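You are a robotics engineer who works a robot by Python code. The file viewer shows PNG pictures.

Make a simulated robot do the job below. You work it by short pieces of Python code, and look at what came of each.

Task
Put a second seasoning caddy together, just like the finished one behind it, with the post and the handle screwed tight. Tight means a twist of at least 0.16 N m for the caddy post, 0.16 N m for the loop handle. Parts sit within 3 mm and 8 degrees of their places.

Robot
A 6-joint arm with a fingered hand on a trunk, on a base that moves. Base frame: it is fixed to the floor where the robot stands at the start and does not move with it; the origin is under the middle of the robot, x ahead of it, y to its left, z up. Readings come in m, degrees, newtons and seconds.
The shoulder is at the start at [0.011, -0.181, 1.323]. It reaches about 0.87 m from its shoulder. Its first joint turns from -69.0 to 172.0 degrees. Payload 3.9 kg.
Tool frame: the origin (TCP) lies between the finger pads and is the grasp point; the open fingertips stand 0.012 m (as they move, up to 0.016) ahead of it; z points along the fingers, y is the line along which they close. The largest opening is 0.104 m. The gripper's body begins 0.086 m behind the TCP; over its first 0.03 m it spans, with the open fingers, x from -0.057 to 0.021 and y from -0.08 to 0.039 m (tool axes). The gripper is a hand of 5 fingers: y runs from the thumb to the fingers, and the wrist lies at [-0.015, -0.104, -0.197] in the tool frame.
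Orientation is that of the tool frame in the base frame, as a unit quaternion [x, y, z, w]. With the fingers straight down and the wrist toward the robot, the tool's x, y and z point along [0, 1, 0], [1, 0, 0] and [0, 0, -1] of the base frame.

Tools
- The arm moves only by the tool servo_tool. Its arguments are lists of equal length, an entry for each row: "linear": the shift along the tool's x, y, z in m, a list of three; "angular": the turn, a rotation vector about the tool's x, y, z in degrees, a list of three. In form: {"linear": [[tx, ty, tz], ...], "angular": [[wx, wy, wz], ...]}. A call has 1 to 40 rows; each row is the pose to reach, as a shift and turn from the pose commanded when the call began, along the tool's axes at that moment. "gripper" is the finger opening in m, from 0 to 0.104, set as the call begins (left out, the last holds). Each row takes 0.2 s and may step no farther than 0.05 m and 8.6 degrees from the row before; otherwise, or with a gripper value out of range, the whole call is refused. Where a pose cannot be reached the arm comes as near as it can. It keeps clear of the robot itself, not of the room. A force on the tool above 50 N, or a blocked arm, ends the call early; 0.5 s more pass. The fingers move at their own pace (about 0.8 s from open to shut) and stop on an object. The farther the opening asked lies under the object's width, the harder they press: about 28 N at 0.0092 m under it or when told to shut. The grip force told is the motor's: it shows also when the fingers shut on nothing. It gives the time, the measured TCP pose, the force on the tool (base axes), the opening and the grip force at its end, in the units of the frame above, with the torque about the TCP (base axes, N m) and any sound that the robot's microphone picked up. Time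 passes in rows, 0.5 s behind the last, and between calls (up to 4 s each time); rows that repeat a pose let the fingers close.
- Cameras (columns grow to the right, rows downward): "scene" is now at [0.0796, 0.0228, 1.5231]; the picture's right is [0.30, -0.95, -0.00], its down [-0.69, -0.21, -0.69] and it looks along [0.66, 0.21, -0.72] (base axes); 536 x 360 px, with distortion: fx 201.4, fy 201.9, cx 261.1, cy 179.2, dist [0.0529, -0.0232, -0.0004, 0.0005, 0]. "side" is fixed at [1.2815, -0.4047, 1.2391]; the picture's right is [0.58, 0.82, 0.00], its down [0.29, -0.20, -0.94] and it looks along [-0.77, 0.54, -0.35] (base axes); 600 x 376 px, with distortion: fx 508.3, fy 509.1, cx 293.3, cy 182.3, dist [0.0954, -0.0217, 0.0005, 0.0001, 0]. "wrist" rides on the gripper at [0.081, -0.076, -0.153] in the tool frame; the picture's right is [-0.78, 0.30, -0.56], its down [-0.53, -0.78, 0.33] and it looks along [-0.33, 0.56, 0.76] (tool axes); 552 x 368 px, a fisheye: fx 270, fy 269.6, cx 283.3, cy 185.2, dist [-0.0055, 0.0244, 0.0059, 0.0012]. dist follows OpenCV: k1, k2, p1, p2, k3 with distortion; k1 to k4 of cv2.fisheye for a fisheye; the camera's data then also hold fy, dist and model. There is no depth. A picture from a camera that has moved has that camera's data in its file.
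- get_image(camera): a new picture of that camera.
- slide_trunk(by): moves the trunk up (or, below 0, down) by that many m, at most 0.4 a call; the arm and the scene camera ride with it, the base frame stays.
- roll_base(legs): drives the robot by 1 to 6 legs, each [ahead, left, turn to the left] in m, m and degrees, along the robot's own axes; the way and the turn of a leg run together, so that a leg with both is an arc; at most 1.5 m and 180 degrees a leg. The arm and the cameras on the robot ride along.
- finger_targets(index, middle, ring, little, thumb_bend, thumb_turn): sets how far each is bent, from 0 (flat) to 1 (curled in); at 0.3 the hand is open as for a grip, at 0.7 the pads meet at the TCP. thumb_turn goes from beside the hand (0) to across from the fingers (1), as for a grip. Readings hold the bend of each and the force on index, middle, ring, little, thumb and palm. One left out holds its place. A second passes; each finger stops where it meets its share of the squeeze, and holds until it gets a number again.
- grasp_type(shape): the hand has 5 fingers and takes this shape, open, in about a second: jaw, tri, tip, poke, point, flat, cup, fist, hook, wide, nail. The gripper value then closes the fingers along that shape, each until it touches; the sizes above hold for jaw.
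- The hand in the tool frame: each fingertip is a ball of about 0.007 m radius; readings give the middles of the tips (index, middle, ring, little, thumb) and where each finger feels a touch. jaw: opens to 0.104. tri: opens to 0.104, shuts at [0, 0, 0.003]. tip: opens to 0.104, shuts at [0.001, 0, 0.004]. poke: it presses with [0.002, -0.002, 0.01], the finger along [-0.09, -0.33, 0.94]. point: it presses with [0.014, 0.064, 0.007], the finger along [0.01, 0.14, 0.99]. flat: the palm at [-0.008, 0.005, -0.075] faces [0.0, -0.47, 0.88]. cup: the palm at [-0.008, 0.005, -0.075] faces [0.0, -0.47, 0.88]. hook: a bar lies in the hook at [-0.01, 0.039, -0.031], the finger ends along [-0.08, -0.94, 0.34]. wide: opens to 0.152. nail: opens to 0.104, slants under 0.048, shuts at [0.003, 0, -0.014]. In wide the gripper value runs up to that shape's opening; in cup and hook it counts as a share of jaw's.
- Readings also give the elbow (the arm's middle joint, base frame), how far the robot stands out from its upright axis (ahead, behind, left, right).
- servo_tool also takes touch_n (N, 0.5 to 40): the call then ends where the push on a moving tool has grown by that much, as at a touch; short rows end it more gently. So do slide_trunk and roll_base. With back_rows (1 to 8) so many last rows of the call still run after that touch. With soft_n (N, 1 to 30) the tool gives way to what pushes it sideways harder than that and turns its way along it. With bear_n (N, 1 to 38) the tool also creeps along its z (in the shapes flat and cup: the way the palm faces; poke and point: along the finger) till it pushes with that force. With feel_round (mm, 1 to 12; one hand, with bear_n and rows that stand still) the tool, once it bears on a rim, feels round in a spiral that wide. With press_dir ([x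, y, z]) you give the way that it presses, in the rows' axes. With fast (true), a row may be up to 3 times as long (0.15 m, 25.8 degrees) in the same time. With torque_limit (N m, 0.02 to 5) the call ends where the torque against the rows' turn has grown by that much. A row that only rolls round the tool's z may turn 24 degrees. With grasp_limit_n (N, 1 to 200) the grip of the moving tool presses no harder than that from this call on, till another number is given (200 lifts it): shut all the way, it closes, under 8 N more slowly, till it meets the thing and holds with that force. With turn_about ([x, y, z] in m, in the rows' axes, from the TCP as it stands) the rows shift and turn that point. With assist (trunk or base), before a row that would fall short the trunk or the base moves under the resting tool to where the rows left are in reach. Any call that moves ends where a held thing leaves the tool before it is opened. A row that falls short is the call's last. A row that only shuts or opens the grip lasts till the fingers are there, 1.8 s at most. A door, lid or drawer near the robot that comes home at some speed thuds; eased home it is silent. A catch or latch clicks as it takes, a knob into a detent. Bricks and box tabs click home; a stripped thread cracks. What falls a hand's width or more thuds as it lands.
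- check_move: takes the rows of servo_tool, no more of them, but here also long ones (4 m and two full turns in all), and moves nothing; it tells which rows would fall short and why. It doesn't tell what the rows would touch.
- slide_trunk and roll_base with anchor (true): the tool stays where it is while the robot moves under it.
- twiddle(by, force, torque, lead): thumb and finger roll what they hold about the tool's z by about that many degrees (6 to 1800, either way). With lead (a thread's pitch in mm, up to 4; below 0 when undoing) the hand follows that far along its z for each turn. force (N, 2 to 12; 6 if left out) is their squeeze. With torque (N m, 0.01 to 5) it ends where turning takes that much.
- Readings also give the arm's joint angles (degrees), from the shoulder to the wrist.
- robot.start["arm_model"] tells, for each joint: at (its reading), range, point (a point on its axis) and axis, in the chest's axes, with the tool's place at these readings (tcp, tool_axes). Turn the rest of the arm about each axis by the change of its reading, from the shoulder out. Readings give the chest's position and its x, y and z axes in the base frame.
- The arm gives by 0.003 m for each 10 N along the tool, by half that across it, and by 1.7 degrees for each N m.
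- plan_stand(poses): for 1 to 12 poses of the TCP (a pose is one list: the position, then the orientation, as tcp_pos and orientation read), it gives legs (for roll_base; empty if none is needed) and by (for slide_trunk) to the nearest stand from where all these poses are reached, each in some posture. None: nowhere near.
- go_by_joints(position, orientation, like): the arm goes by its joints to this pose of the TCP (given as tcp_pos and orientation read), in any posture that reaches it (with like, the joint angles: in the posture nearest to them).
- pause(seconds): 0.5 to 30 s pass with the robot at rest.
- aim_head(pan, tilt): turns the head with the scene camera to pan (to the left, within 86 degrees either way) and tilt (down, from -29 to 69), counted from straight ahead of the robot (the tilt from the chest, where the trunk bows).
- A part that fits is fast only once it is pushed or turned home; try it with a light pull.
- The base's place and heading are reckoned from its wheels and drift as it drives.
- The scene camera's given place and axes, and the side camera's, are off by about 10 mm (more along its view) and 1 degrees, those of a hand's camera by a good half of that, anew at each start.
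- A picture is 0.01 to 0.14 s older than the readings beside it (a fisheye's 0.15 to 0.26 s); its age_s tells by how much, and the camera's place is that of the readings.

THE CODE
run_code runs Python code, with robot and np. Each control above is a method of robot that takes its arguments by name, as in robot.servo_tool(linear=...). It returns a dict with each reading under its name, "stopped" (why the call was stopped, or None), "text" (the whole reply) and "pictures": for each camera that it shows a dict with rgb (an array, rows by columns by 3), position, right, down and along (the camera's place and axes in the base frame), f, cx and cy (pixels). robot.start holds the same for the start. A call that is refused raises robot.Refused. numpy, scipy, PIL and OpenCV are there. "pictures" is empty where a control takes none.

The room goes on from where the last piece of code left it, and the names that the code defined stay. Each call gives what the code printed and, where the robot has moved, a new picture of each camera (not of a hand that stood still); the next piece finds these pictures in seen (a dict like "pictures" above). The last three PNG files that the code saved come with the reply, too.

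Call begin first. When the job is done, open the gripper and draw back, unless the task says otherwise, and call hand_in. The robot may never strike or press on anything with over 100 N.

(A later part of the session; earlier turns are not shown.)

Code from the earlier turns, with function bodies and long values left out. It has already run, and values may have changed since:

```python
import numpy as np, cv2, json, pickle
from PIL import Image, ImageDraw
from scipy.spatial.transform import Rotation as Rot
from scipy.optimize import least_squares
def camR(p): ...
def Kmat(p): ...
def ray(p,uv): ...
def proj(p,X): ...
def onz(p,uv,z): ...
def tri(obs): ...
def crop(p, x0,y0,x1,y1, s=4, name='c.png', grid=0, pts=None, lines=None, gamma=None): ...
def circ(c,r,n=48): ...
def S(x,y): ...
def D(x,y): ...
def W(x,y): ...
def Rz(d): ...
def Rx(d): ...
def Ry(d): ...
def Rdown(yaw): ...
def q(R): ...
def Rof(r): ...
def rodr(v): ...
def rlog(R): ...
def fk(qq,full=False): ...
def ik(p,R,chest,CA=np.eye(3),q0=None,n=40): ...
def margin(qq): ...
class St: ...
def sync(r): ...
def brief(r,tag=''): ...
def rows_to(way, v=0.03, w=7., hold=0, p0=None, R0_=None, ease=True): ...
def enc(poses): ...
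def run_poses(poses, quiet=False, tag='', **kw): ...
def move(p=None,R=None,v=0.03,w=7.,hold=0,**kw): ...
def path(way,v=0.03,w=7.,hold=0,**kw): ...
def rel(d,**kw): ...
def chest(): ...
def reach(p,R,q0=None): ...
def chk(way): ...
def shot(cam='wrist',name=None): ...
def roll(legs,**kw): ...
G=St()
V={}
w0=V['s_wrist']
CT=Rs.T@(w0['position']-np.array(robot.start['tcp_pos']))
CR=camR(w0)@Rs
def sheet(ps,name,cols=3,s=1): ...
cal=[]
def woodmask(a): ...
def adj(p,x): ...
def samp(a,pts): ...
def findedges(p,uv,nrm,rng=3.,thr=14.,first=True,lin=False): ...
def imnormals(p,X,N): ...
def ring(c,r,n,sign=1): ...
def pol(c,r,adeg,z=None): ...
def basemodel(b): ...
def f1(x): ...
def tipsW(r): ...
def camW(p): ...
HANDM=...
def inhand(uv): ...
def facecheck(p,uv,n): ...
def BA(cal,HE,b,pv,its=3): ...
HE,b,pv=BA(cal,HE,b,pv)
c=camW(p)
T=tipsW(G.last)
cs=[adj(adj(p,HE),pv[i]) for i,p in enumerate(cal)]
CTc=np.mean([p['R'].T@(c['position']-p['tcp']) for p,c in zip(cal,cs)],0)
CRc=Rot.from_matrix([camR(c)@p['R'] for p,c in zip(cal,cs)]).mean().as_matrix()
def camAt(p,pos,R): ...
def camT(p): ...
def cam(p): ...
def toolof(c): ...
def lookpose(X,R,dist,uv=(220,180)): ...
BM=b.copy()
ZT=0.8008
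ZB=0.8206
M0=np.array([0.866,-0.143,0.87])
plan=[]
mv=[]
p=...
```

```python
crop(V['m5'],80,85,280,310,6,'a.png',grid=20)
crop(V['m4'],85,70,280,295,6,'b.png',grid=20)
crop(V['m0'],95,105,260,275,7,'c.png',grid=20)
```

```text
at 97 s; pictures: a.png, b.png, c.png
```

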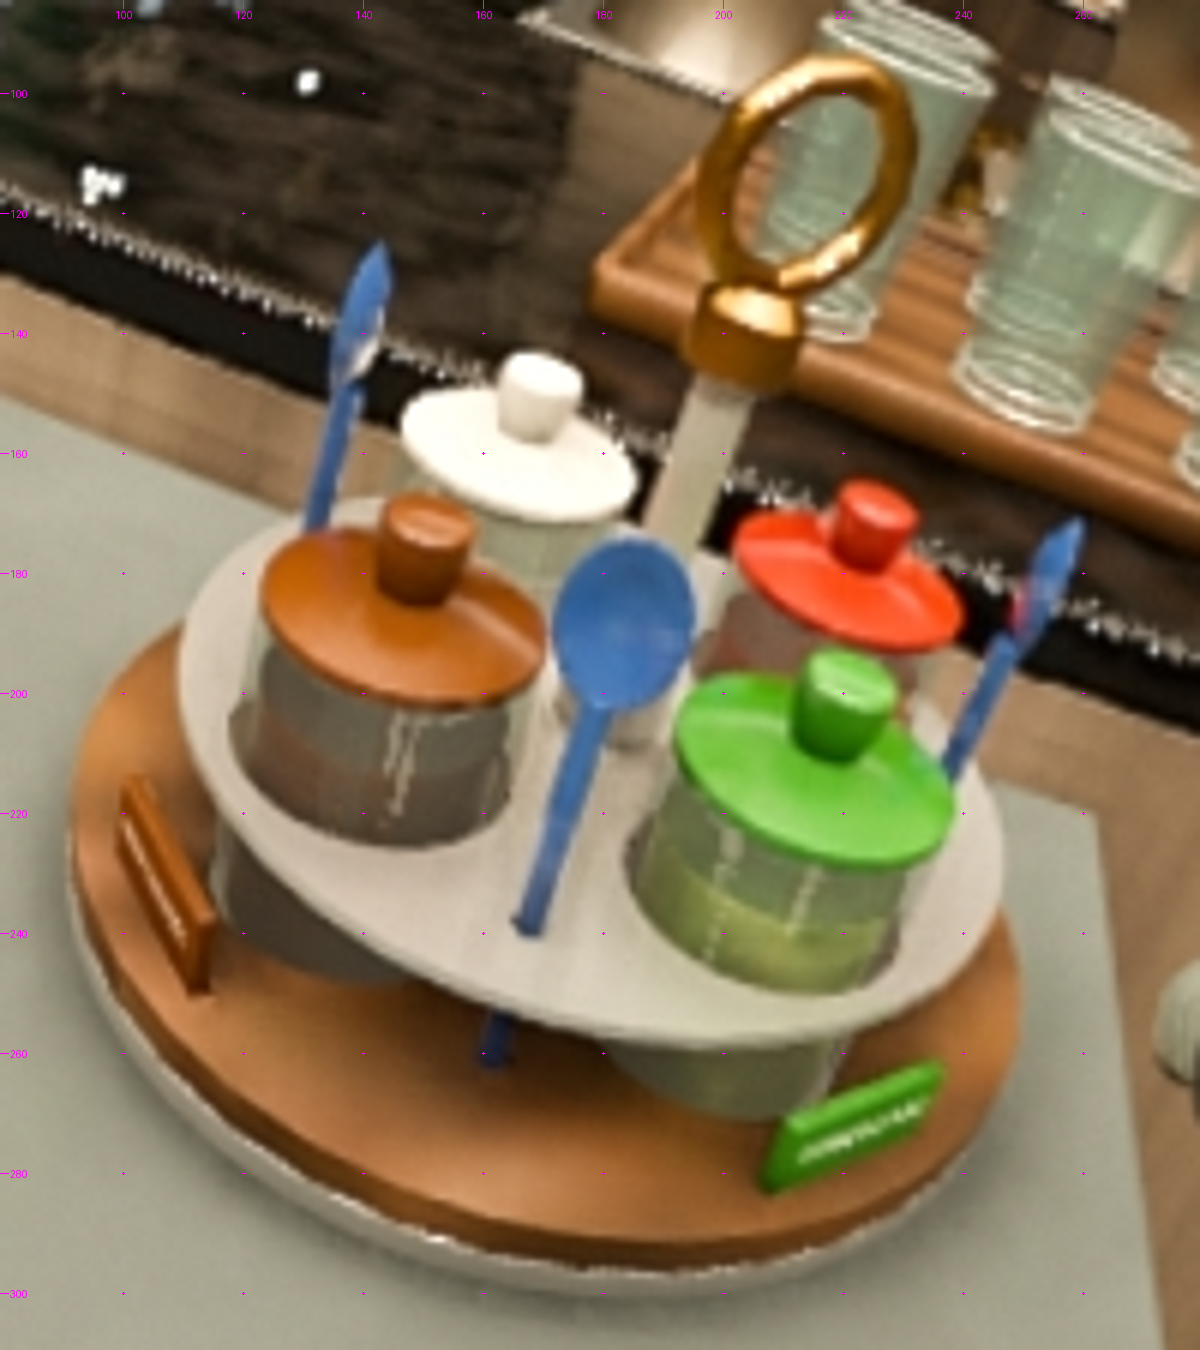

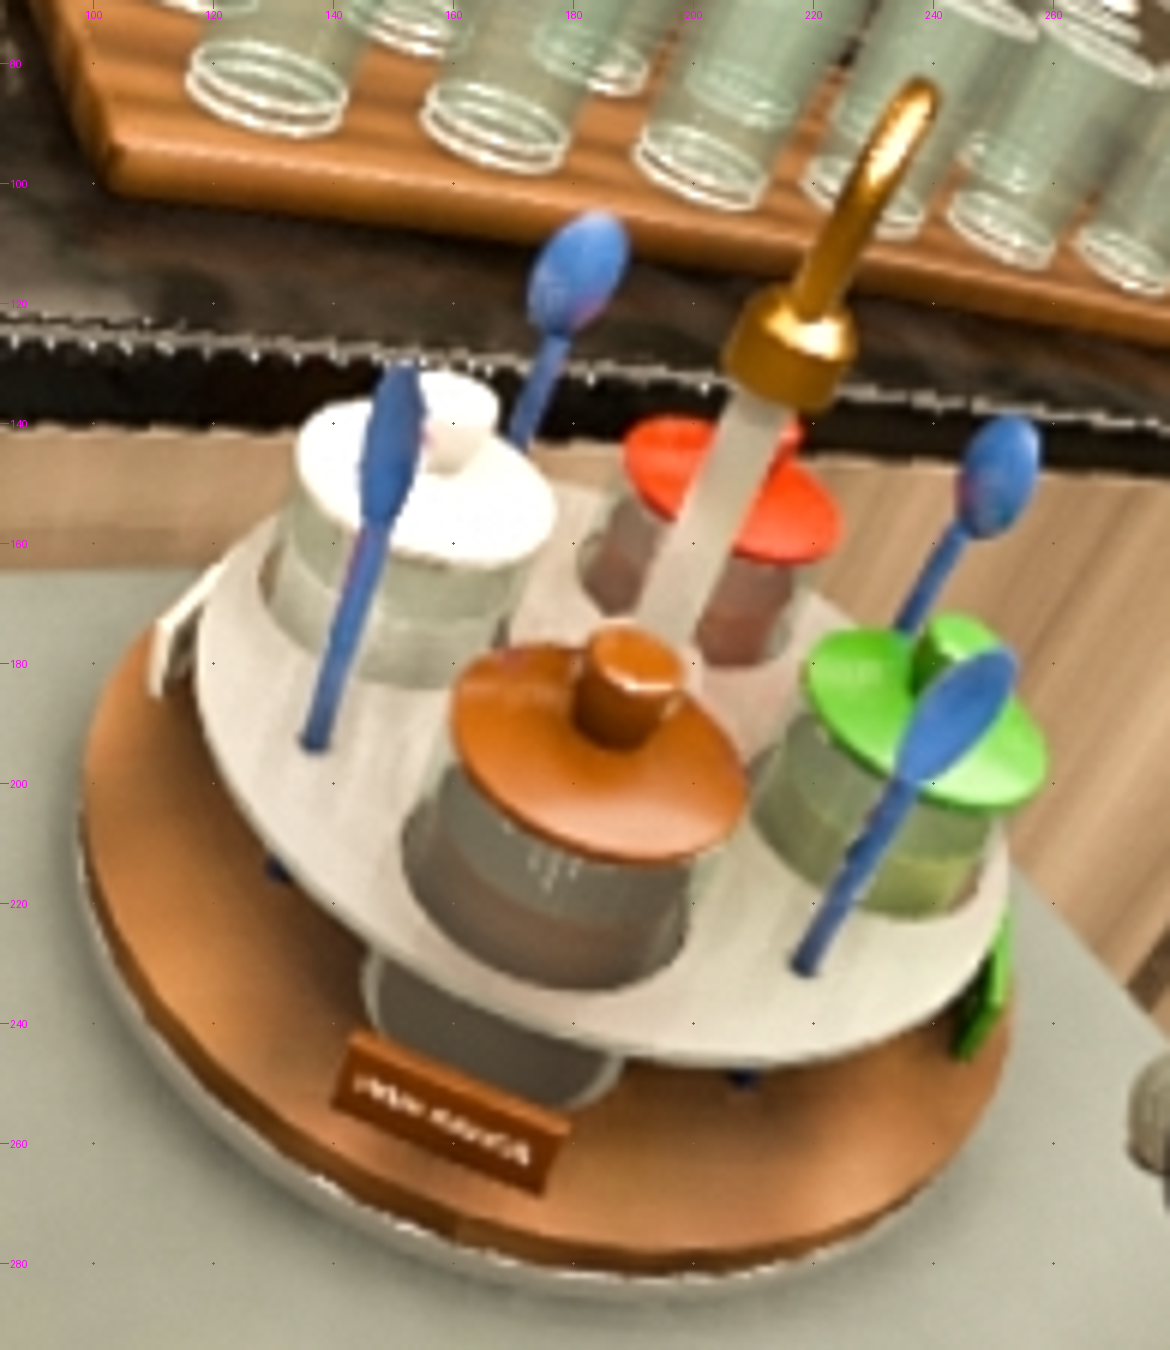

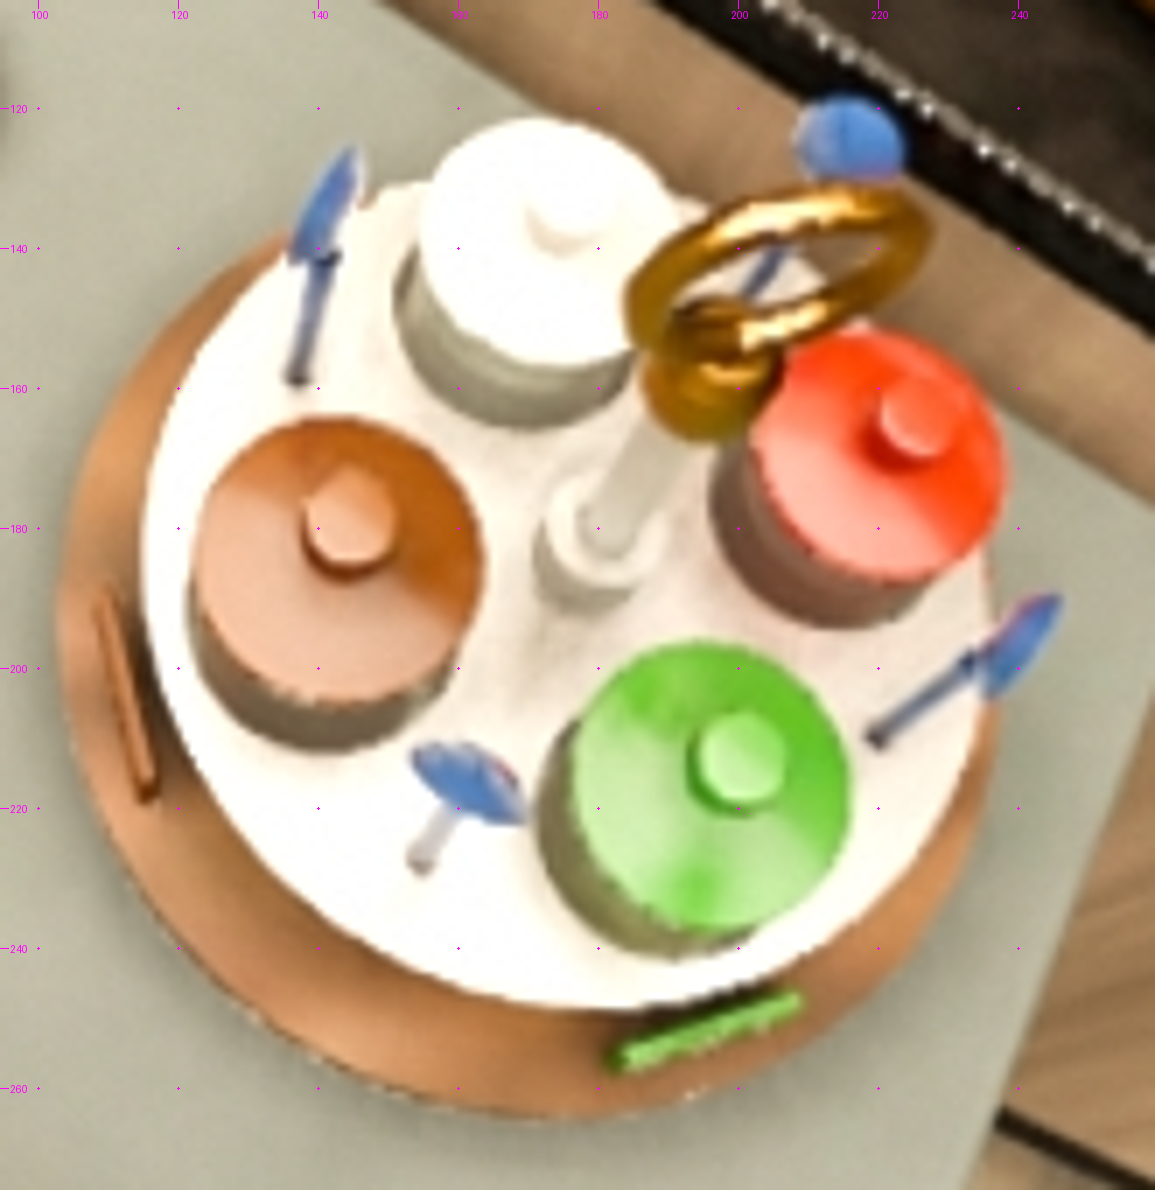

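```python
m5,m4,m0=cam(V['m5']),cam(V['m4']),cam(V['m0'])
A=lambda x,y:(80+x/6-.5,85+y/6-.5); Bq=lambda x,y:(85+x/6-.5,70+y/6-.5); Cq=lambda x,y:(95+x/7-.5,105+y/7-.5)
pts={'brown knob':[(m5,A(432,518)),(m4,Bq(634,657)),(m0,Cq(350,520))],
'green knob':[(m5,A(851,677)),(m4,Bq(960,642)),(m0,Cq(741,755))],
'red knob':[(m5,A(879,503)),(m0,Cq(920,415))],
'white knob':[(m5,A(541,375)),(m4,Bq(458,397)),(m0,Cq(570,205))],
'sp bg hole':[(m5,A(527,927)),(m4,Bq(804,968)),(m0,Cq(420,864))],
'sp bg base':[(m5,A(492,1060)),(m4,Bq(740,1080))],
'sp wb hole':[(m4,Bq(314,745)),(m0,Cq(297,380))],
'sp wb tip':[(m5,A(382,243)),(m4,Bq(405,365)),(m0,Cq(354,148))],
'sp wb neck':[(m5,A(351,390)),(m0,Cq(328,259))],
'sp gr tip':[(m5,A(1078,518)),(m4,Bq(1020,416)),(m0,Cq(1057,597))],
'sp gr neck':[(m5,A(1005,643)),(m4,Bq(962,530)),(m0,Cq(974,660))],
'handle top':[(m5,A(845,62)),(m4,Bq(925,85))],
'handle hub bottom':[(m5,A(738,360)),(m4,Bq(782,378))],
'brown label L':[(m5,A(131,780)),(m4,Bq(353,1035)),(m0,Cq(107,595))],
'brown label R':[(m5,A(207,920)),(m4,Bq(568,1126)),(m0,Cq(147,780))],
'green label L':[(m5,A(792,1118)),(m0,Cq(622,1056))],
'green label R':[(m5,A(940,1066)),(m0,Cq(800,998))],
'hub top':[(m0,Cq(604,522)),(m4,Bq(660,635))],
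}
MP={}
for k,v in pts.items(): X,e=tri(v); MP[k]=X; print(k,X,e)
Mc=(MP['brown knob']+MP['red knob']+MP['green knob']+MP['white knob'])/4
for k,X in MP.items(): d=X-Mc; print(k,'r%.4f a%.1f h%.4f'%(np.hypot(d[0],d[1]),np.degrees(np.arctan2(d[1],d[0])),X[2]-ZB))
```

```text
brown knob [ 0.8199 -0.1119  0.9048] [[-0.1, 0.5], [0.6, -0.0], [-0.2, -0.7]]
green knob [ 0.8357 -0.1885  0.9038] [[-0.3, 0.8], [0.7, -0.3], [-0.1, -0.7]]
red knob [ 0.911  -0.1744  0.9059] [[0.5, 0.1], [-0.4, -0.3]]
white knob [ 0.8945 -0.0975  0.9053] [[0.3, 0.5], [0.7, 0.4], [-0.5, -1.1]]
sp bg hole [ 0.7962 -0.1565  0.8547] [[0.4, 0.5], [0.4, 0.0], [-0.4, -0.7]]
sp bg base [ 0.7971 -0.1561  0.8206] [[-0.1, 0.1], [0.0, -0.1]]
sp wb hole [ 0.853  -0.0748  0.8531] [[0.3, 0.3], [-0.0, -0.3]]
sp wb tip [ 0.8567 -0.0712  0.9313] [[0.6, 1.1], [0.2, -1.1], [-1.0, -0.3]]
sp wb neck [ 0.8522 -0.0752  0.9039] [[0.5, 0.2], [-0.5, -0.2]]
sp gr tip [ 0.8833 -0.2134  0.9321] [[-0.0, 0.1], [-0.3, -0.6], [-0.1, 0.6]]
sp gr neck [ 0.8794 -0.2117  0.9033] [[0.6, 0.1], [-0.3, -0.3], [-0.5, 0.2]]
handle top [ 0.8633 -0.1411  0.997 ] [[0.1, -0.1], [-0.1, 0.1]]
handle hub bottom [ 0.8649 -0.1433  0.9376] [[-0.3, 0.5], [0.2, -0.6]]
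brown label L [ 0.7976 -0.0741  0.839 ] [[0.8, 0.5], [0.6, 0.3], [-0.7, -0.9]]
brown label R [ 0.7759 -0.1059  0.8399] [[0.5, 0.1], [0.2, 0.2], [-0.4, -0.3]]
green label L [ 0.795  -0.2105  0.8424] [[0.1, 0.0], [-0.0, -0.0]]
green label R [ 0.8287 -0.2331  0.8393] [[0.3, 0.1], [-0.2, -0.1]]
hub top [ 0.8644 -0.1426  0.8767] [[0.0, -0.2], [0.2, 0.2]]
brown knob r0.0550 a145.5 h0.0842
green knob r0.0542 a-123.1 h0.0832
red knob r0.0554 a-34.4 h0.0853
white knob r0.0541 a57.3 h0.0847
sp bg hole r0.0703 a-169.0 h0.0341
sp bg base r0.0694 a-169.2 h0.0000
sp wb hole r0.0694 a100.2 h0.0325
sp wb tip r0.0724 a96.8 h0.1107
sp wb neck r0.0691 a100.9 h0.0833
sp gr tip r0.0726 a-75.6 h0.1115
sp gr neck r0.0701 a-78.4 h0.0827
handle top r0.0028 a136.2 h0.1764
handle hub bottom r0.0004 a-151.7 h0.1170
brown label L r0.0967 a134.4 h0.0184
brown label R r0.0968 a157.4 h0.0193
green label L r0.0974 a-136.2 h0.0218
green label R r0.0972 a-112.1 h0.0187
hub top r0.0010 a149.2 h0.0561
at 97 s; pictures: none, as the robot has not moved
```

```python
def rob():
    x,y,h=G.last['robot x, y, heading']; return np.array([x,y,0.]),h
def inrob(X):
    o,h=rob(); return Rz(-h)@(np.array(X)-o)
def fromrob(X):
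    o,h=rob(); return Rz(h)@np.array(X,float)+o
EN=np.array([np.cos(np.radians(11.5)),np.sin(np.radians(11.5)),0]); ED=np.array([0.3795,0.088,0])@EN
def trunkgap(x,y,h):
    pts=np.array([[0.155,0.08,0],[0.155,-0.09,0],[0.14,0.13,0],[0.14,-0.13,0],[0.115,0.157,0],[0.115,-0.157,0],[0.07,0.167,0],[0.07,-0.167,0]])
    return ED-((pts@Rz(h).T+[x,y,0])@EN).max()
def goto(x,y,h,**kw):
    assert trunkgap(x,y,h)>0.03, trunkgap(x,y,h)
    o,h0=rob(); d=np.array([x,y,0])-o; dh=h-h0
    # an arc: the chord lies along the mean heading
    l=Rz(-(h0+dh/2))@d; k=1 if abs(dh)<1e-3 else np.radians(dh/2)/np.sin(np.radians(dh/2))
    return roll([[l[0]*k,l[1]*k,dh]],**kw)
def park(yaw=0,z=1.06,xy=(0.52,-0.3)):
    o,h=rob(); up=G.p.copy(); up[2]=max(z,up[2])
    return path([(up,G.R),(fromrob([xy[0],xy[1],z]),Rdown(h+yaw))])
path([(G.p+[-0.04,0,0.06],G.R),(np.array([0.68,-0.22,1.06]),Rdown(10))])
park()
print(trunkgap(0.10,0.38,11.5))
r=goto(0.10,0.38,11.5)
```

```text
t100 p [ 0.6755 -0.2232  1.0609] yaw9.9 z [ 0.004  0.002 -1.   ] F [0.2, 0.3, 0.2] M [0.01, -0.01, 0.0] w 0.0132 gf 0.1 ff [0.0, 0.0, 0.0, 0.0, 0.1, 0.0]   | joints allow a turn about the tool's z of: [90.0, -70.0]
 t102 p [ 0.6856 -0.0789  1.0616] yaw9.8 z [ 0.004  0.002 -1.   ] F [0.2, -0.5, -0.8] M [0.0, -0.01, 0.02] w 0.0132 gf 0.0 ff [0.0, 0.1, 0.1, 0.1, 0.0, 0.1]   | joints allow a turn about the tool's z of: [90.0, -80.0]
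0.06067351809170024
roll t104 p [0.6668 0.1932 1.0627] yaw11.9 z [ 0.007 -0.001 -1.   ] F [1.1, 0.8, 0.4] M [-0.02, 0.01, 0.0] w 0.0132 gf 0.1 ff [0.0, 0.1, 0.0, 0.1, 0.0, 0.0]  
  base [0.103, 0.3821, 11.9] q [26.8, 16.5, 0.0, 112.0, 16.4, -100.5, 5.9]
at 104 s; pictures: scene, wrist, side
```

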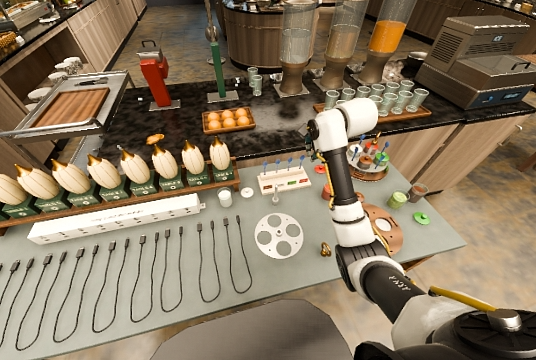

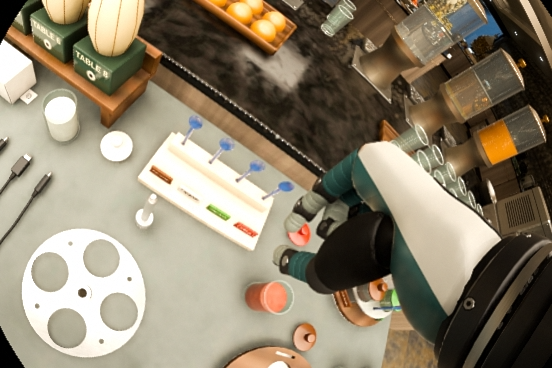

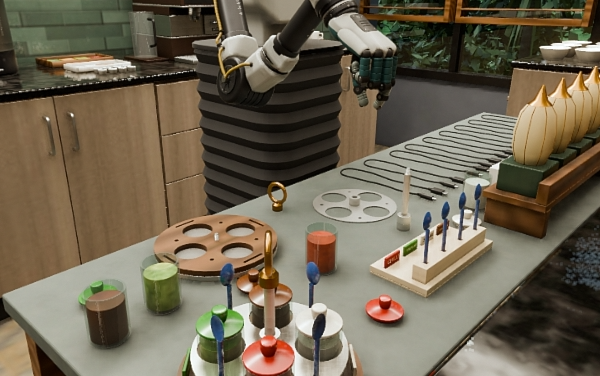

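```python
lv=[shot('wrist','l0')]
plan=[([0.74,0.17,0.975],Rdown(11)),([0.76,0.23,0.975],Rdown(-15)),([0.75,0.20,0.975],Rdown(55)),([0.66,0.19,0.975],Rdown(11)),([0.665,0.19,0.89],Rdown(11)),([0.66,0.18,0.89],Rdown(20)@Rx(-25)@Ry(15)),([0.56,0.19,0.94],Rdown(20)),([0.55,0.18,0.94],Rdown(60))]
for i,(p,R) in enumerate(plan):
    print(i,chk([(np.array(p),R)]))
    r=move(p,R,hold=3,quiet=True); lv.append(shot('wrist','l%d'%(i+1)))
    if r['stopped']: brief(r); break
sheet(lv,'a.png')
```

```text
0 (np.float64(0.0), np.float64(21.0), array([ 30.,  17.,   0.,  86.,  17., -79.,  -1.]))
1 (np.float64(0.0), np.float64(24.0), array([ 36.,   1.,   0.,  76., -15., -78.,  25.]))
2 (np.float64(0.1), np.float64(27.0), array([ 42.,  20.,   0.,  70.,  43., -87., -46.]))
3 (np.float64(0.1), np.float64(28.0), array([ 17.,  15.,   0., 107.,  14., -87.,   5.]))
4 (np.float64(0.0), np.float64(33.0), array([ 13.,  13.,   0.,  97.,  12., -72.,   2.]))
5 (np.float64(0.1), np.float64(41.0), array([ -1.,  31.,   0.,  98.,  59., -36., -15.]))
6 (np.float64(0.0), np.float64(19.0), array([ -3.,  22.,   0., 125.,  22., -81.,   5.]))
7 (np.float64(0.1), np.float64(20.0), array([ -2.,  42.,   0., 119.,  62., -76., -28.]))
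at 119 s; pictures: scene, wrist, side, a.png
```

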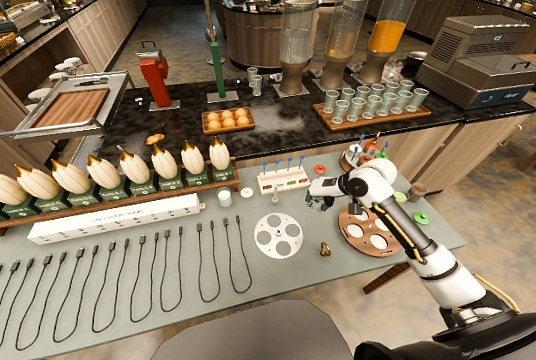

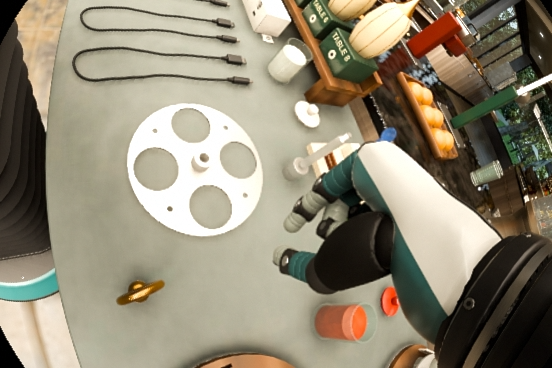

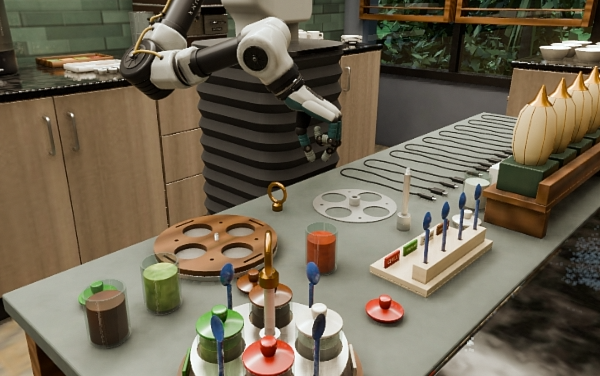

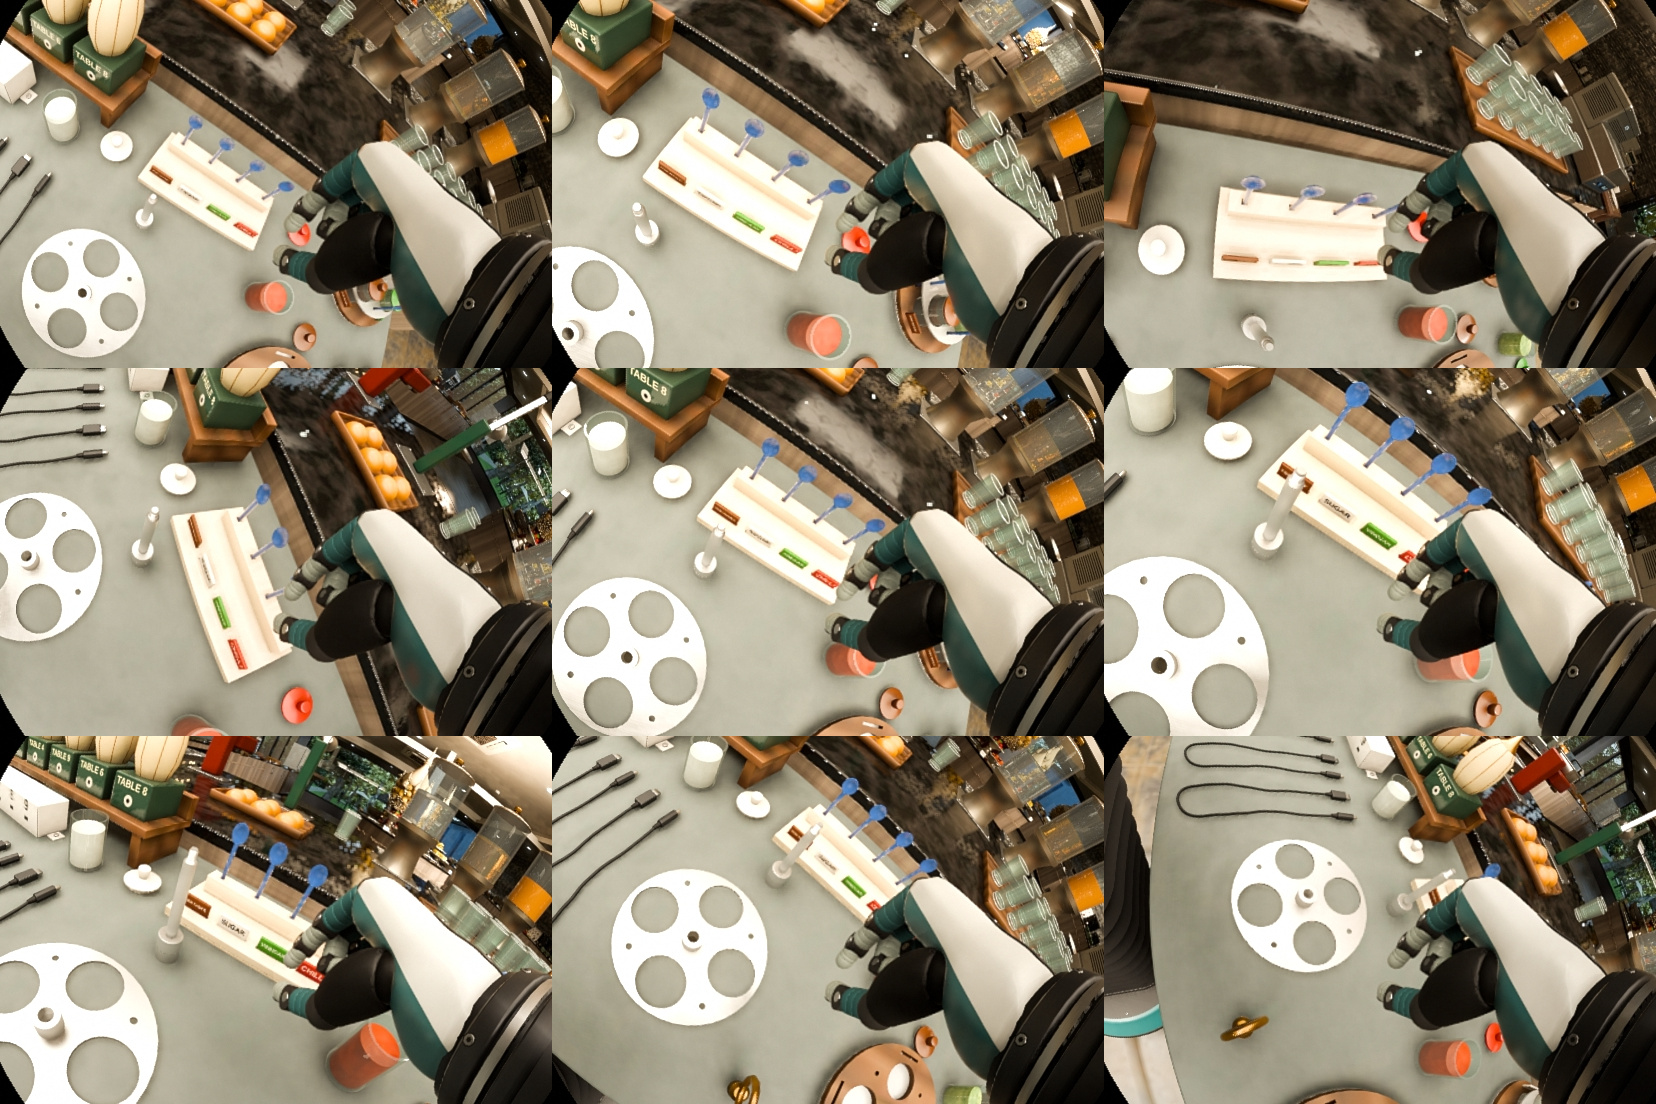

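```python
crop(V['l6'],140,75,350,245,6,'a.png',grid=10,gamma=1.5)
crop(V['l5'],140,5,390,225,5.5,'b.png',grid=10,gamma=1.5)
crop(V['l2'],100,165,320,360,6,'c.png',grid=10,gamma=1.5)
```

```text
at 119 s; pictures: a.png, b.png, c.png
```

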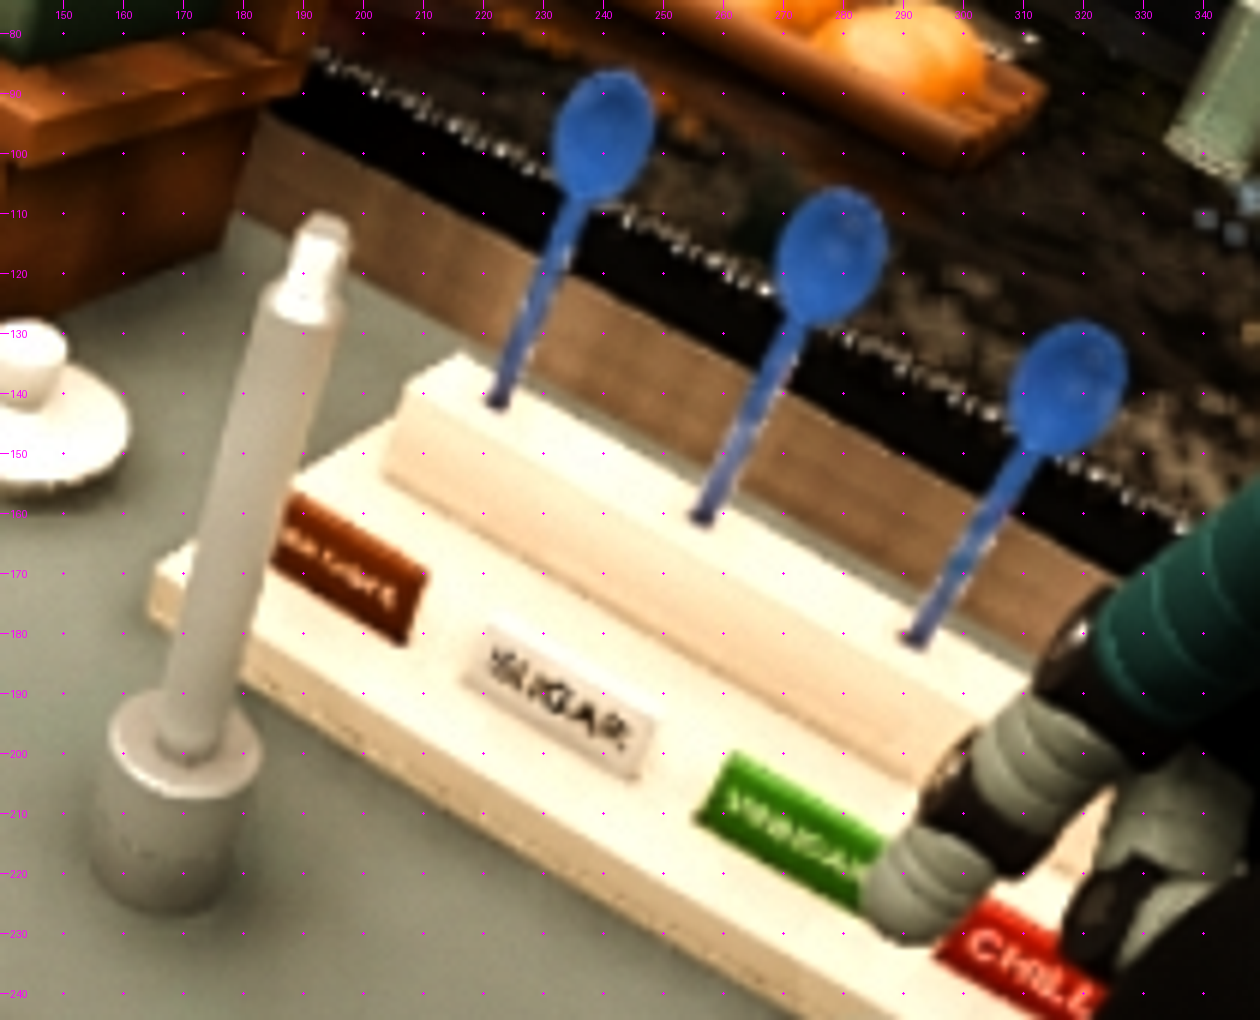

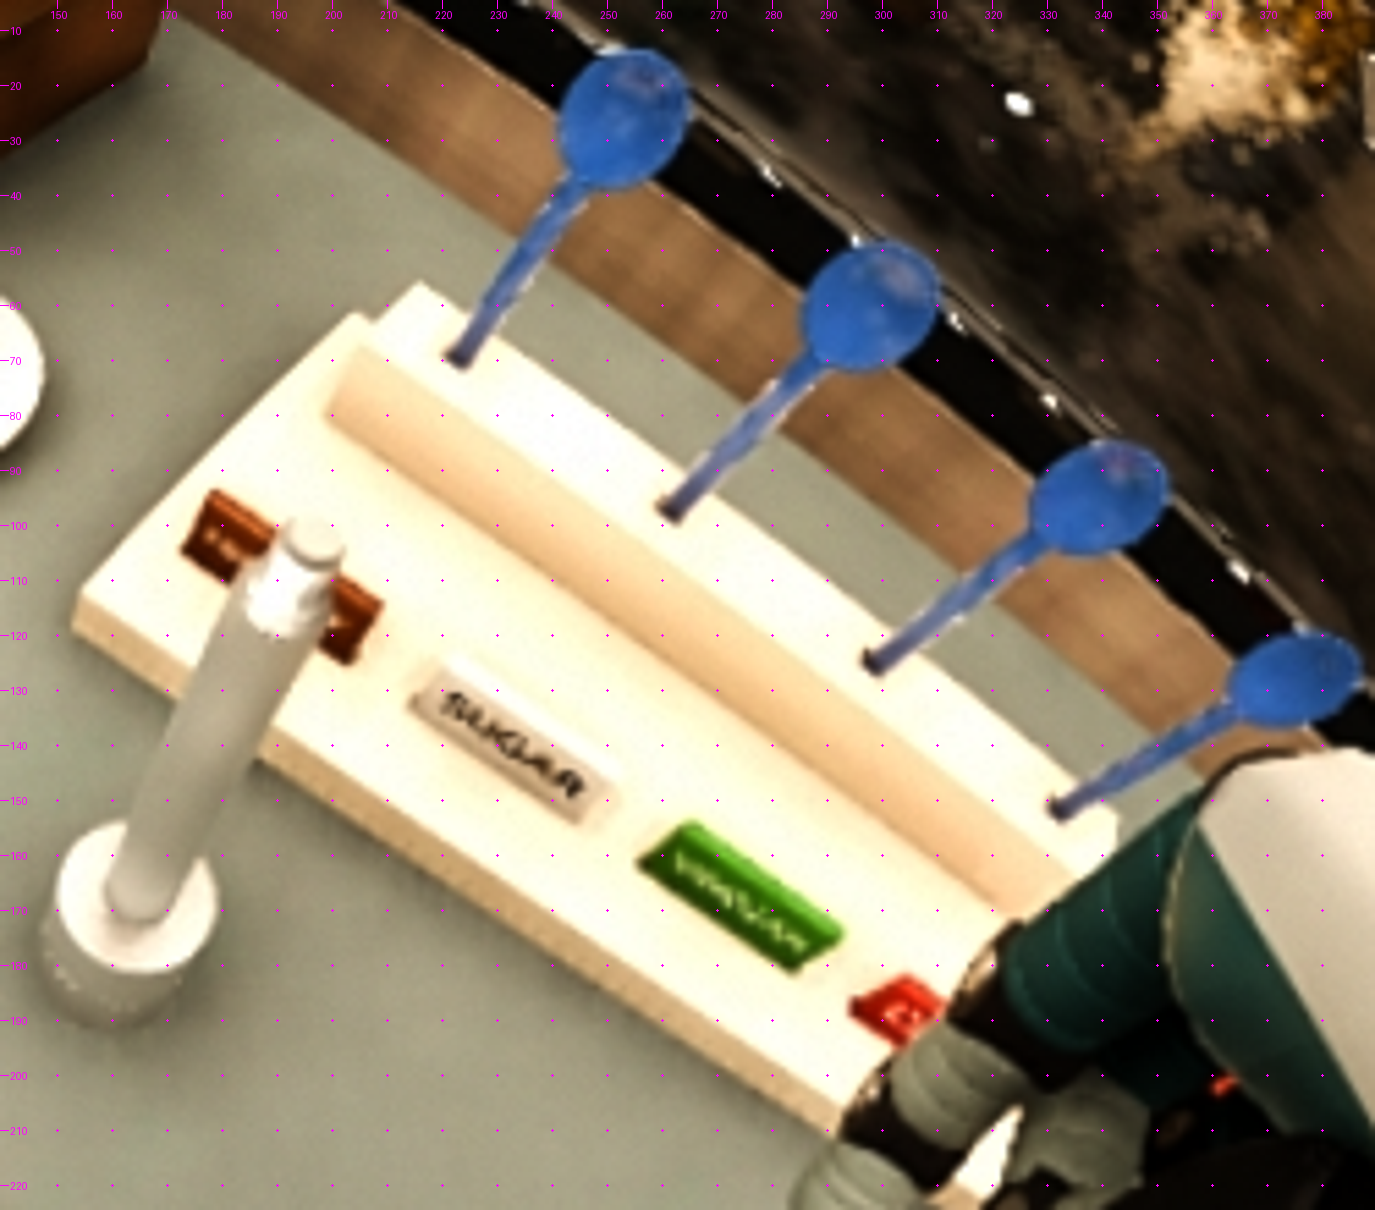

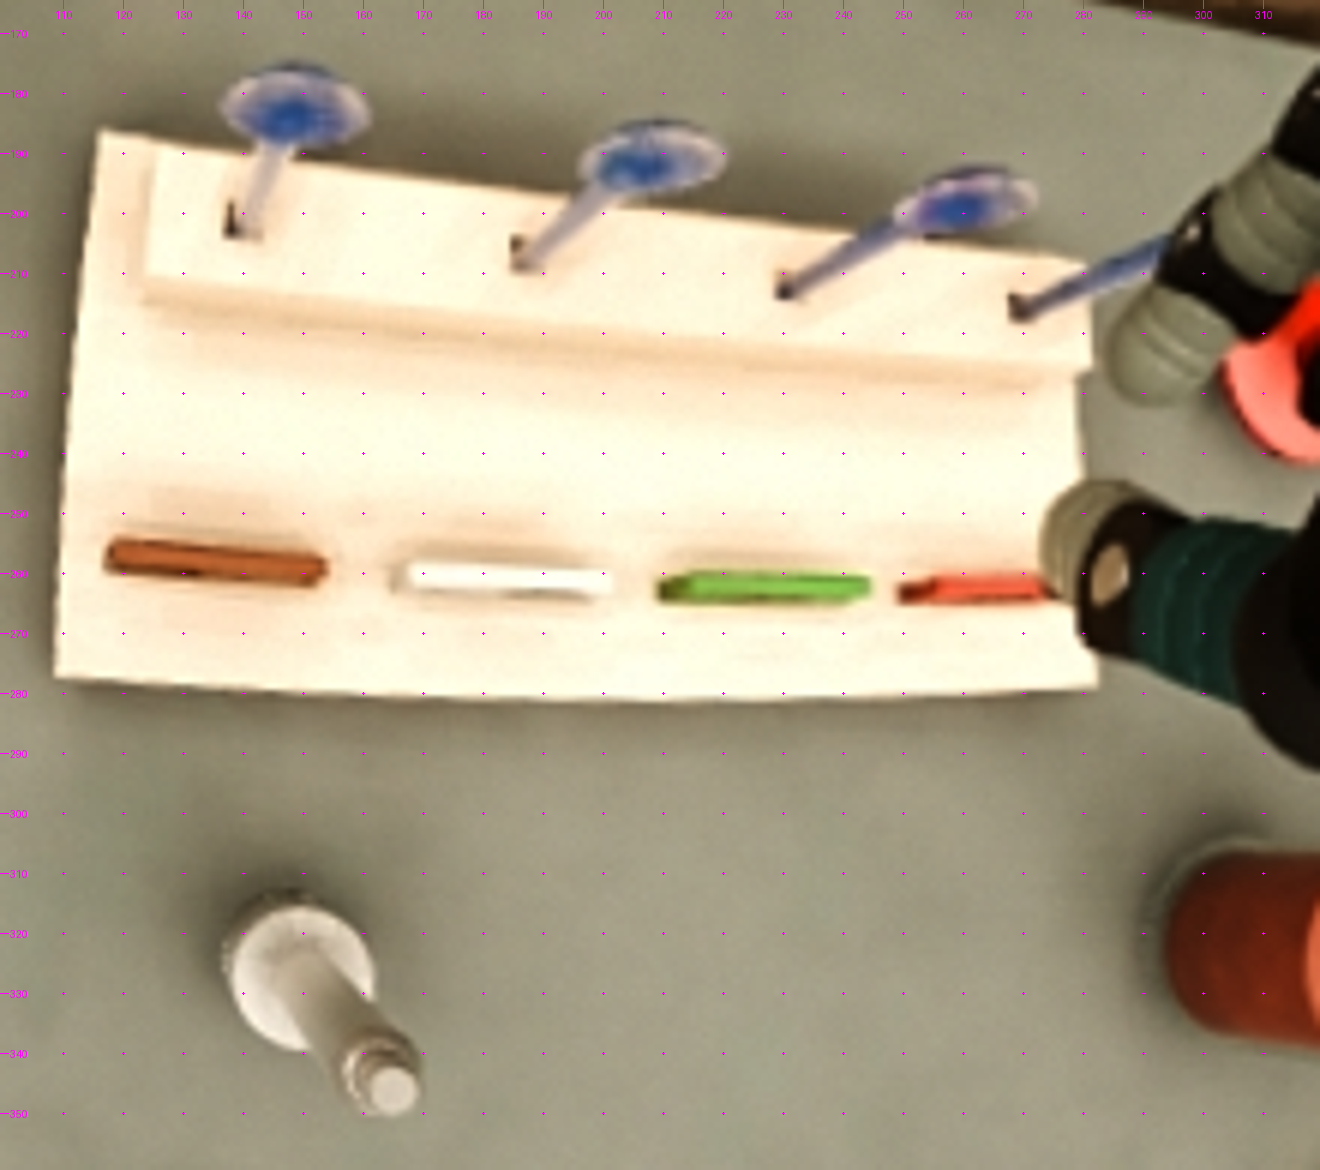

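```python
l6,l5,l2=cam(V['l6']),cam(V['l5']),cam(V['l2'])
def mk(x0,y0,s): return lambda x,y:(x0+x/s-.5,y0+y/s-.5)
A=mk(140,75,6); Bq=mk(140,5,5.5); Cq=mk(100,165,6)
pts={'post top':[(l6,A(326,226)),(l5,Bq(313,538)),(l2,Cq(393,1089))],
'post shoulder':[(l6,A(303,298)),(l5,Bq(287,596)),(l2,Cq(381,1072))],
'foot top':[(l6,A(186,743)),(l5,Bq(137,897)),(l2,Cq(301,977))],
'sp4 bowl':[(l6,A(604,136)),(l5,Bq(624,120)),(l2,Cq(295,107))],
'sp3 bowl':[(l6,A(831,257)),(l5,Bq(870,306)),(l2,Cq(653,158))],
'sp2 bowl':[(l6,A(1067,389)),(l5,Bq(1098,498)),(l2,Cq(965,200))],
'sp4 hole':[(l6,A(497,402)),(l5,Bq(459,358)),(l2,Cq(243,222))],
'sp3 hole':[(l6,A(702,518)),(l5,Bq(670,511)),(l2,Cq(527,254))],
'sp2 hole':[(l6,A(914,639)),(l5,Bq(877,661)),(l2,Cq(788,285))],
'sp1 hole':[(l5,Bq(1062,808)),(l2,Cq(1022,306))],
'green TL':[(l6,A(735,755)),(l5,Bq(686,825)),(l2,Cq(692,582))],
'green TR':[(l5,Bq(839,934)),(l2,Cq(870,586))],
'green BL':[(l6,A(694,820)),(l5,Bq(638,863)),(l2,Cq(658,602))],
'brown TL':[(l6,A(298,494)),(l5,Bq(212,493)),(l2,Cq(112,549))],
'brown TR':[(l6,A(428,573)),(l5,Bq(381,603)),(l2,Cq(327,566))],
'brown BR':[(l6,A(405,647)),(l5,Bq(350,665)),(l2,Cq(313,587))],
'block corner':[(l6,A(408,388)),(l5,Bq(366,345)),(l2,Cq(150,275))],
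'tray corner':[(l6,A(157,568)),(l5,Bq(81,592)),(l2,Cq(55,677))],
}
LP={}
for k,v in pts.items(): X,e=tri(v); LP[k]=X; print(k,X,'h%.4f'%(X[2]-ZT),'tab',(Rz(-11.5)@X)[:2],e)
def width(c,a,b_,X): 
    d=np.linalg.norm(X-c['position']); return d*np.arccos(ray(c,a)@ray(c,b_))
print('shaft',width(l5,Bq(172,722),Bq(250,760),(LP['foot top']+LP['post shoulder'])/2),width(l6,A(208,490),A(282,508),(LP['foot top']+LP['post shoulder'])/2))
print('foot',width(l5,Bq(56,885),Bq(218,910),LP['foot top']),'stud',width(l5,Bq(285,528),Bq(344,551),LP['post top']))
print('bowl w',width(l2,Cq(222,103),Cq(370,113),LP['sp4 bowl']),'t',width(l2,Cq(295,63),Cq(295,150),LP['sp4 bowl']),'stem',width(l6,A(792,325),A(815,335),LP['sp3 bowl']))
print('label t',width(l2,Cq(780,571),Cq(780,598),LP['green TL']))
```

```text
post top [0.6694 0.2969 0.9245] h0.1237 tab [0.7151 0.1575] [[1.0, -0.1], [-0.3, 0.4], [-0.8, 0.3]]
post shoulder [0.6694 0.2966 0.9135] h0.1127 tab [0.7151 0.1572] [[1.4, -0.2], [-0.8, 0.6], [-0.8, 0.3]]
foot top [0.6695 0.297  0.8285] h0.0277 tab [0.7152 0.1576] [[0.5, 0.0], [-0.3, 0.1], [-0.2, 0.1]]
sp4 bowl [0.7951 0.3328 0.9102] h0.1094 tab [0.8455 0.1676] [[0.6, -0.1], [-0.5, 0.1], [-0.3, 0.1]]
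sp3 bowl [0.8053 0.2789 0.9101] h0.1093 tab [0.8447 0.1128] [[0.5, -0.2], [-0.3, 0.3], [-0.5, 0.0]]
sp2 bowl [0.8155 0.2249 0.91  ] h0.1092 tab [0.844  0.0578] [[0.4, -0.2], [-0.4, 0.1], [-0.1, 0.0]]
sp4 hole [0.7983 0.335  0.84  ] h0.0392 tab [0.8491 0.1691] [[0.4, 0.0], [-0.2, -0.1], [-0.2, 0.1]]
sp3 hole [0.8091 0.2811 0.8394] h0.0386 tab [0.8489 0.1141] [[0.2, 0.1], [-0.0, -0.2], [-0.2, 0.2]]
sp2 hole [0.8187 0.2271 0.8403] h0.0395 tab [0.8476 0.0593] [[0.4, -0.2], [-0.7, 0.1], [0.2, -0.1]]
sp1 hole [0.8292 0.1725 0.8406] h0.0398 tab [0.8469 0.0037] [[-0.4, -0.1], [0.4, -0.0]]
green TL [0.7565 0.2349 0.8306] h0.0298 tab [0.7881 0.0794] [[0.3, 0.0], [0.1, -0.0], [-0.4, 0.1]]
green TR [0.7633 0.197  0.8308] h0.0300 tab [0.7873 0.0409] [[0.4, 0.1], [-0.4, 0.0]]
green BL [0.7539 0.2356 0.8139] h0.0131 tab [0.7858 0.0806] [[0.4, -0.3], [-0.4, 0.5], [-0.1, -0.1]]
brown TL [0.7379 0.3422 0.8294] h0.0286 tab [0.7913 0.1882] [[-2.2, -0.9], [1.2, 1.0], [1.1, -1.0]]
brown TR [0.7434 0.3052 0.8317] h0.0309 tab [0.7893 0.1509] [[0.6, -0.4], [-0.1, 0.8], [-0.6, -0.1]]
brown BR [0.7414 0.3041 0.8137] h0.0129 tab [0.7872 0.1502] [[0.0, -0.3], [-0.6, 0.3], [0.4, -0.3]]
block corner [0.7837 0.3491 0.8387] h0.0379 tab [0.8376 0.1859] [[1.0, 0.1], [-0.5, -0.0], [-0.6, 0.3]]
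tray corner [0.7123 0.3491 0.8134] h0.0126 tab [0.7676 0.2001] [[0.3, -0.1], [-0.2, 0.3], [-0.2, -0.0]]
shaft 0.011909586187683391 0.01175483604265449
foot 0.026619469174370178 stud 0.006794769062534397
bowl w 0.02165205091848001 t 0.012246834663457416 stem 0.005139510215425255
label t 0.005319464179032582
at 119 s; pictures: none, as the robot has not moved
```

```python
pH=np.array([0.70,0.06,1.06]); sdc=V['s_side']
d=pH+[0,0,0.04]-sdc['position']; d/=np.linalg.norm(d)
zz=np.array([0,0,-1.]); zz=zz-d*(zz@d); zz/=np.linalg.norm(zz)
Rp=np.c_[d,np.cross(zz,d),zz]; Rb=np.c_[np.cross(-d,zz),-d,zz]
print(reach(pH,Rp),reach(pH,Rb))
def toolview(p,axes,name=None,s=4000,ext=(-0.12,0.08,-0.17,0.03)):
    a,b_=np.meshgrid(np.arange(ext[0],ext[1],1/s),np.arange(ext[2],ext[3],1/s))
    X=np.zeros(a.shape+(3,)); X[...,axes[0]]=a; X[...,axes[1]]=b_
    uv=proj(p,p['tcp']+X.reshape(-1,3)@p['R'].T).reshape(a.shape+(2,)).astype(np.float32)
    im=Image.fromarray(cv2.remap(p['rgb'],uv[...,0],uv[...,1],cv2.INTER_CUBIC)); dr=ImageDraw.Draw(im)
    for u in np.arange(np.ceil(ext[0]*100),ext[1]*100):
        for v in np.arange(np.ceil(ext[2]*100),ext[3]*100):
            x,y=(u/100-ext[0])*s,(v/100-ext[2])*s; dr.ellipse([x-1,y-1,x+1,y+1],fill=(255,0,255))
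            if v==np.ceil(ext[2]*100)+1: dr.text((x,y),'%d'%u,fill=(255,255,0))
        
    for v in np.arange(np.ceil(ext[2]*100),ext[3]*100): dr.text((2,(v/100-ext[2])*s),'%d'%v,fill=(255,255,0))
    for t in p.get('tips',[]):
        x,y=(t[axes[0]]-ext[0])*s,(t[axes[1]]-ext[2])*s; rr=0.007*s; dr.ellipse([x-rr,y-rr,x+rr,y+rr],outline=(0,255,255))
    return im
move([0.6,0.15,1.06],G.R,quiet=True)
ims=[]
for R_,ax in ((Rp,(1,2)),(Rb,(0,2))):
    r=move(pH,R_,hold=2)
    for sh,g in (('tip',0.015),('tri',0.015),('tri',0.065)):
        G.last=robot.grasp_type(shape=sh); r=move(gripper=g,hold=3,quiet=True); p=shot('side'); p['tips']=r['fingertips']; V['hand',sh,g,ax]=p
        ims.append(toolview(p,ax,s=2700,ext=(-0.11,0.09,-0.17,0.04)))
sheet(ims,'a.png')
```

```text
(array([ 28.,  46.,   0.,  94.,  62., -85., -37.]), np.float64(0.0), np.float64(30.0)) (array([ 26.,  20.,   0.,  99., -15., -91.,  42.]), np.float64(0.1), np.float64(24.0))
 t122 p [0.6991 0.0564 1.0594] yaw51.4 z [ 0.137 -0.115 -0.984] F [0.9, -1.0, -0.5] M [0.0, -0.02, 0.02] w 0.0132 gf 0.1 ff [0.0, 0.0, 0.0, 0.1, 0.0, 0.1]   | mean force: [0.15, -0.49, -0.26] | joints allow a turn about the tool's z of: [160.0, -40.0]
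 t136 p [0.7006 0.0577 1.0591] yaw-38.7 z [ 0.141 -0.114 -0.984] F [0.4, 0.0, 0.5] M [0.02, 0.0, 0.0] w 0.0644 gf 0.0 ff [0.1, 0.0, 0.0, 0.0, 0.0, 0.0]   | mean force: [0.07, 0.23, 0.24] | joints allow a turn about the tool's z of: [70.0, -130.0]
at 145 s; pictures: scene, wrist, side, a.png
```

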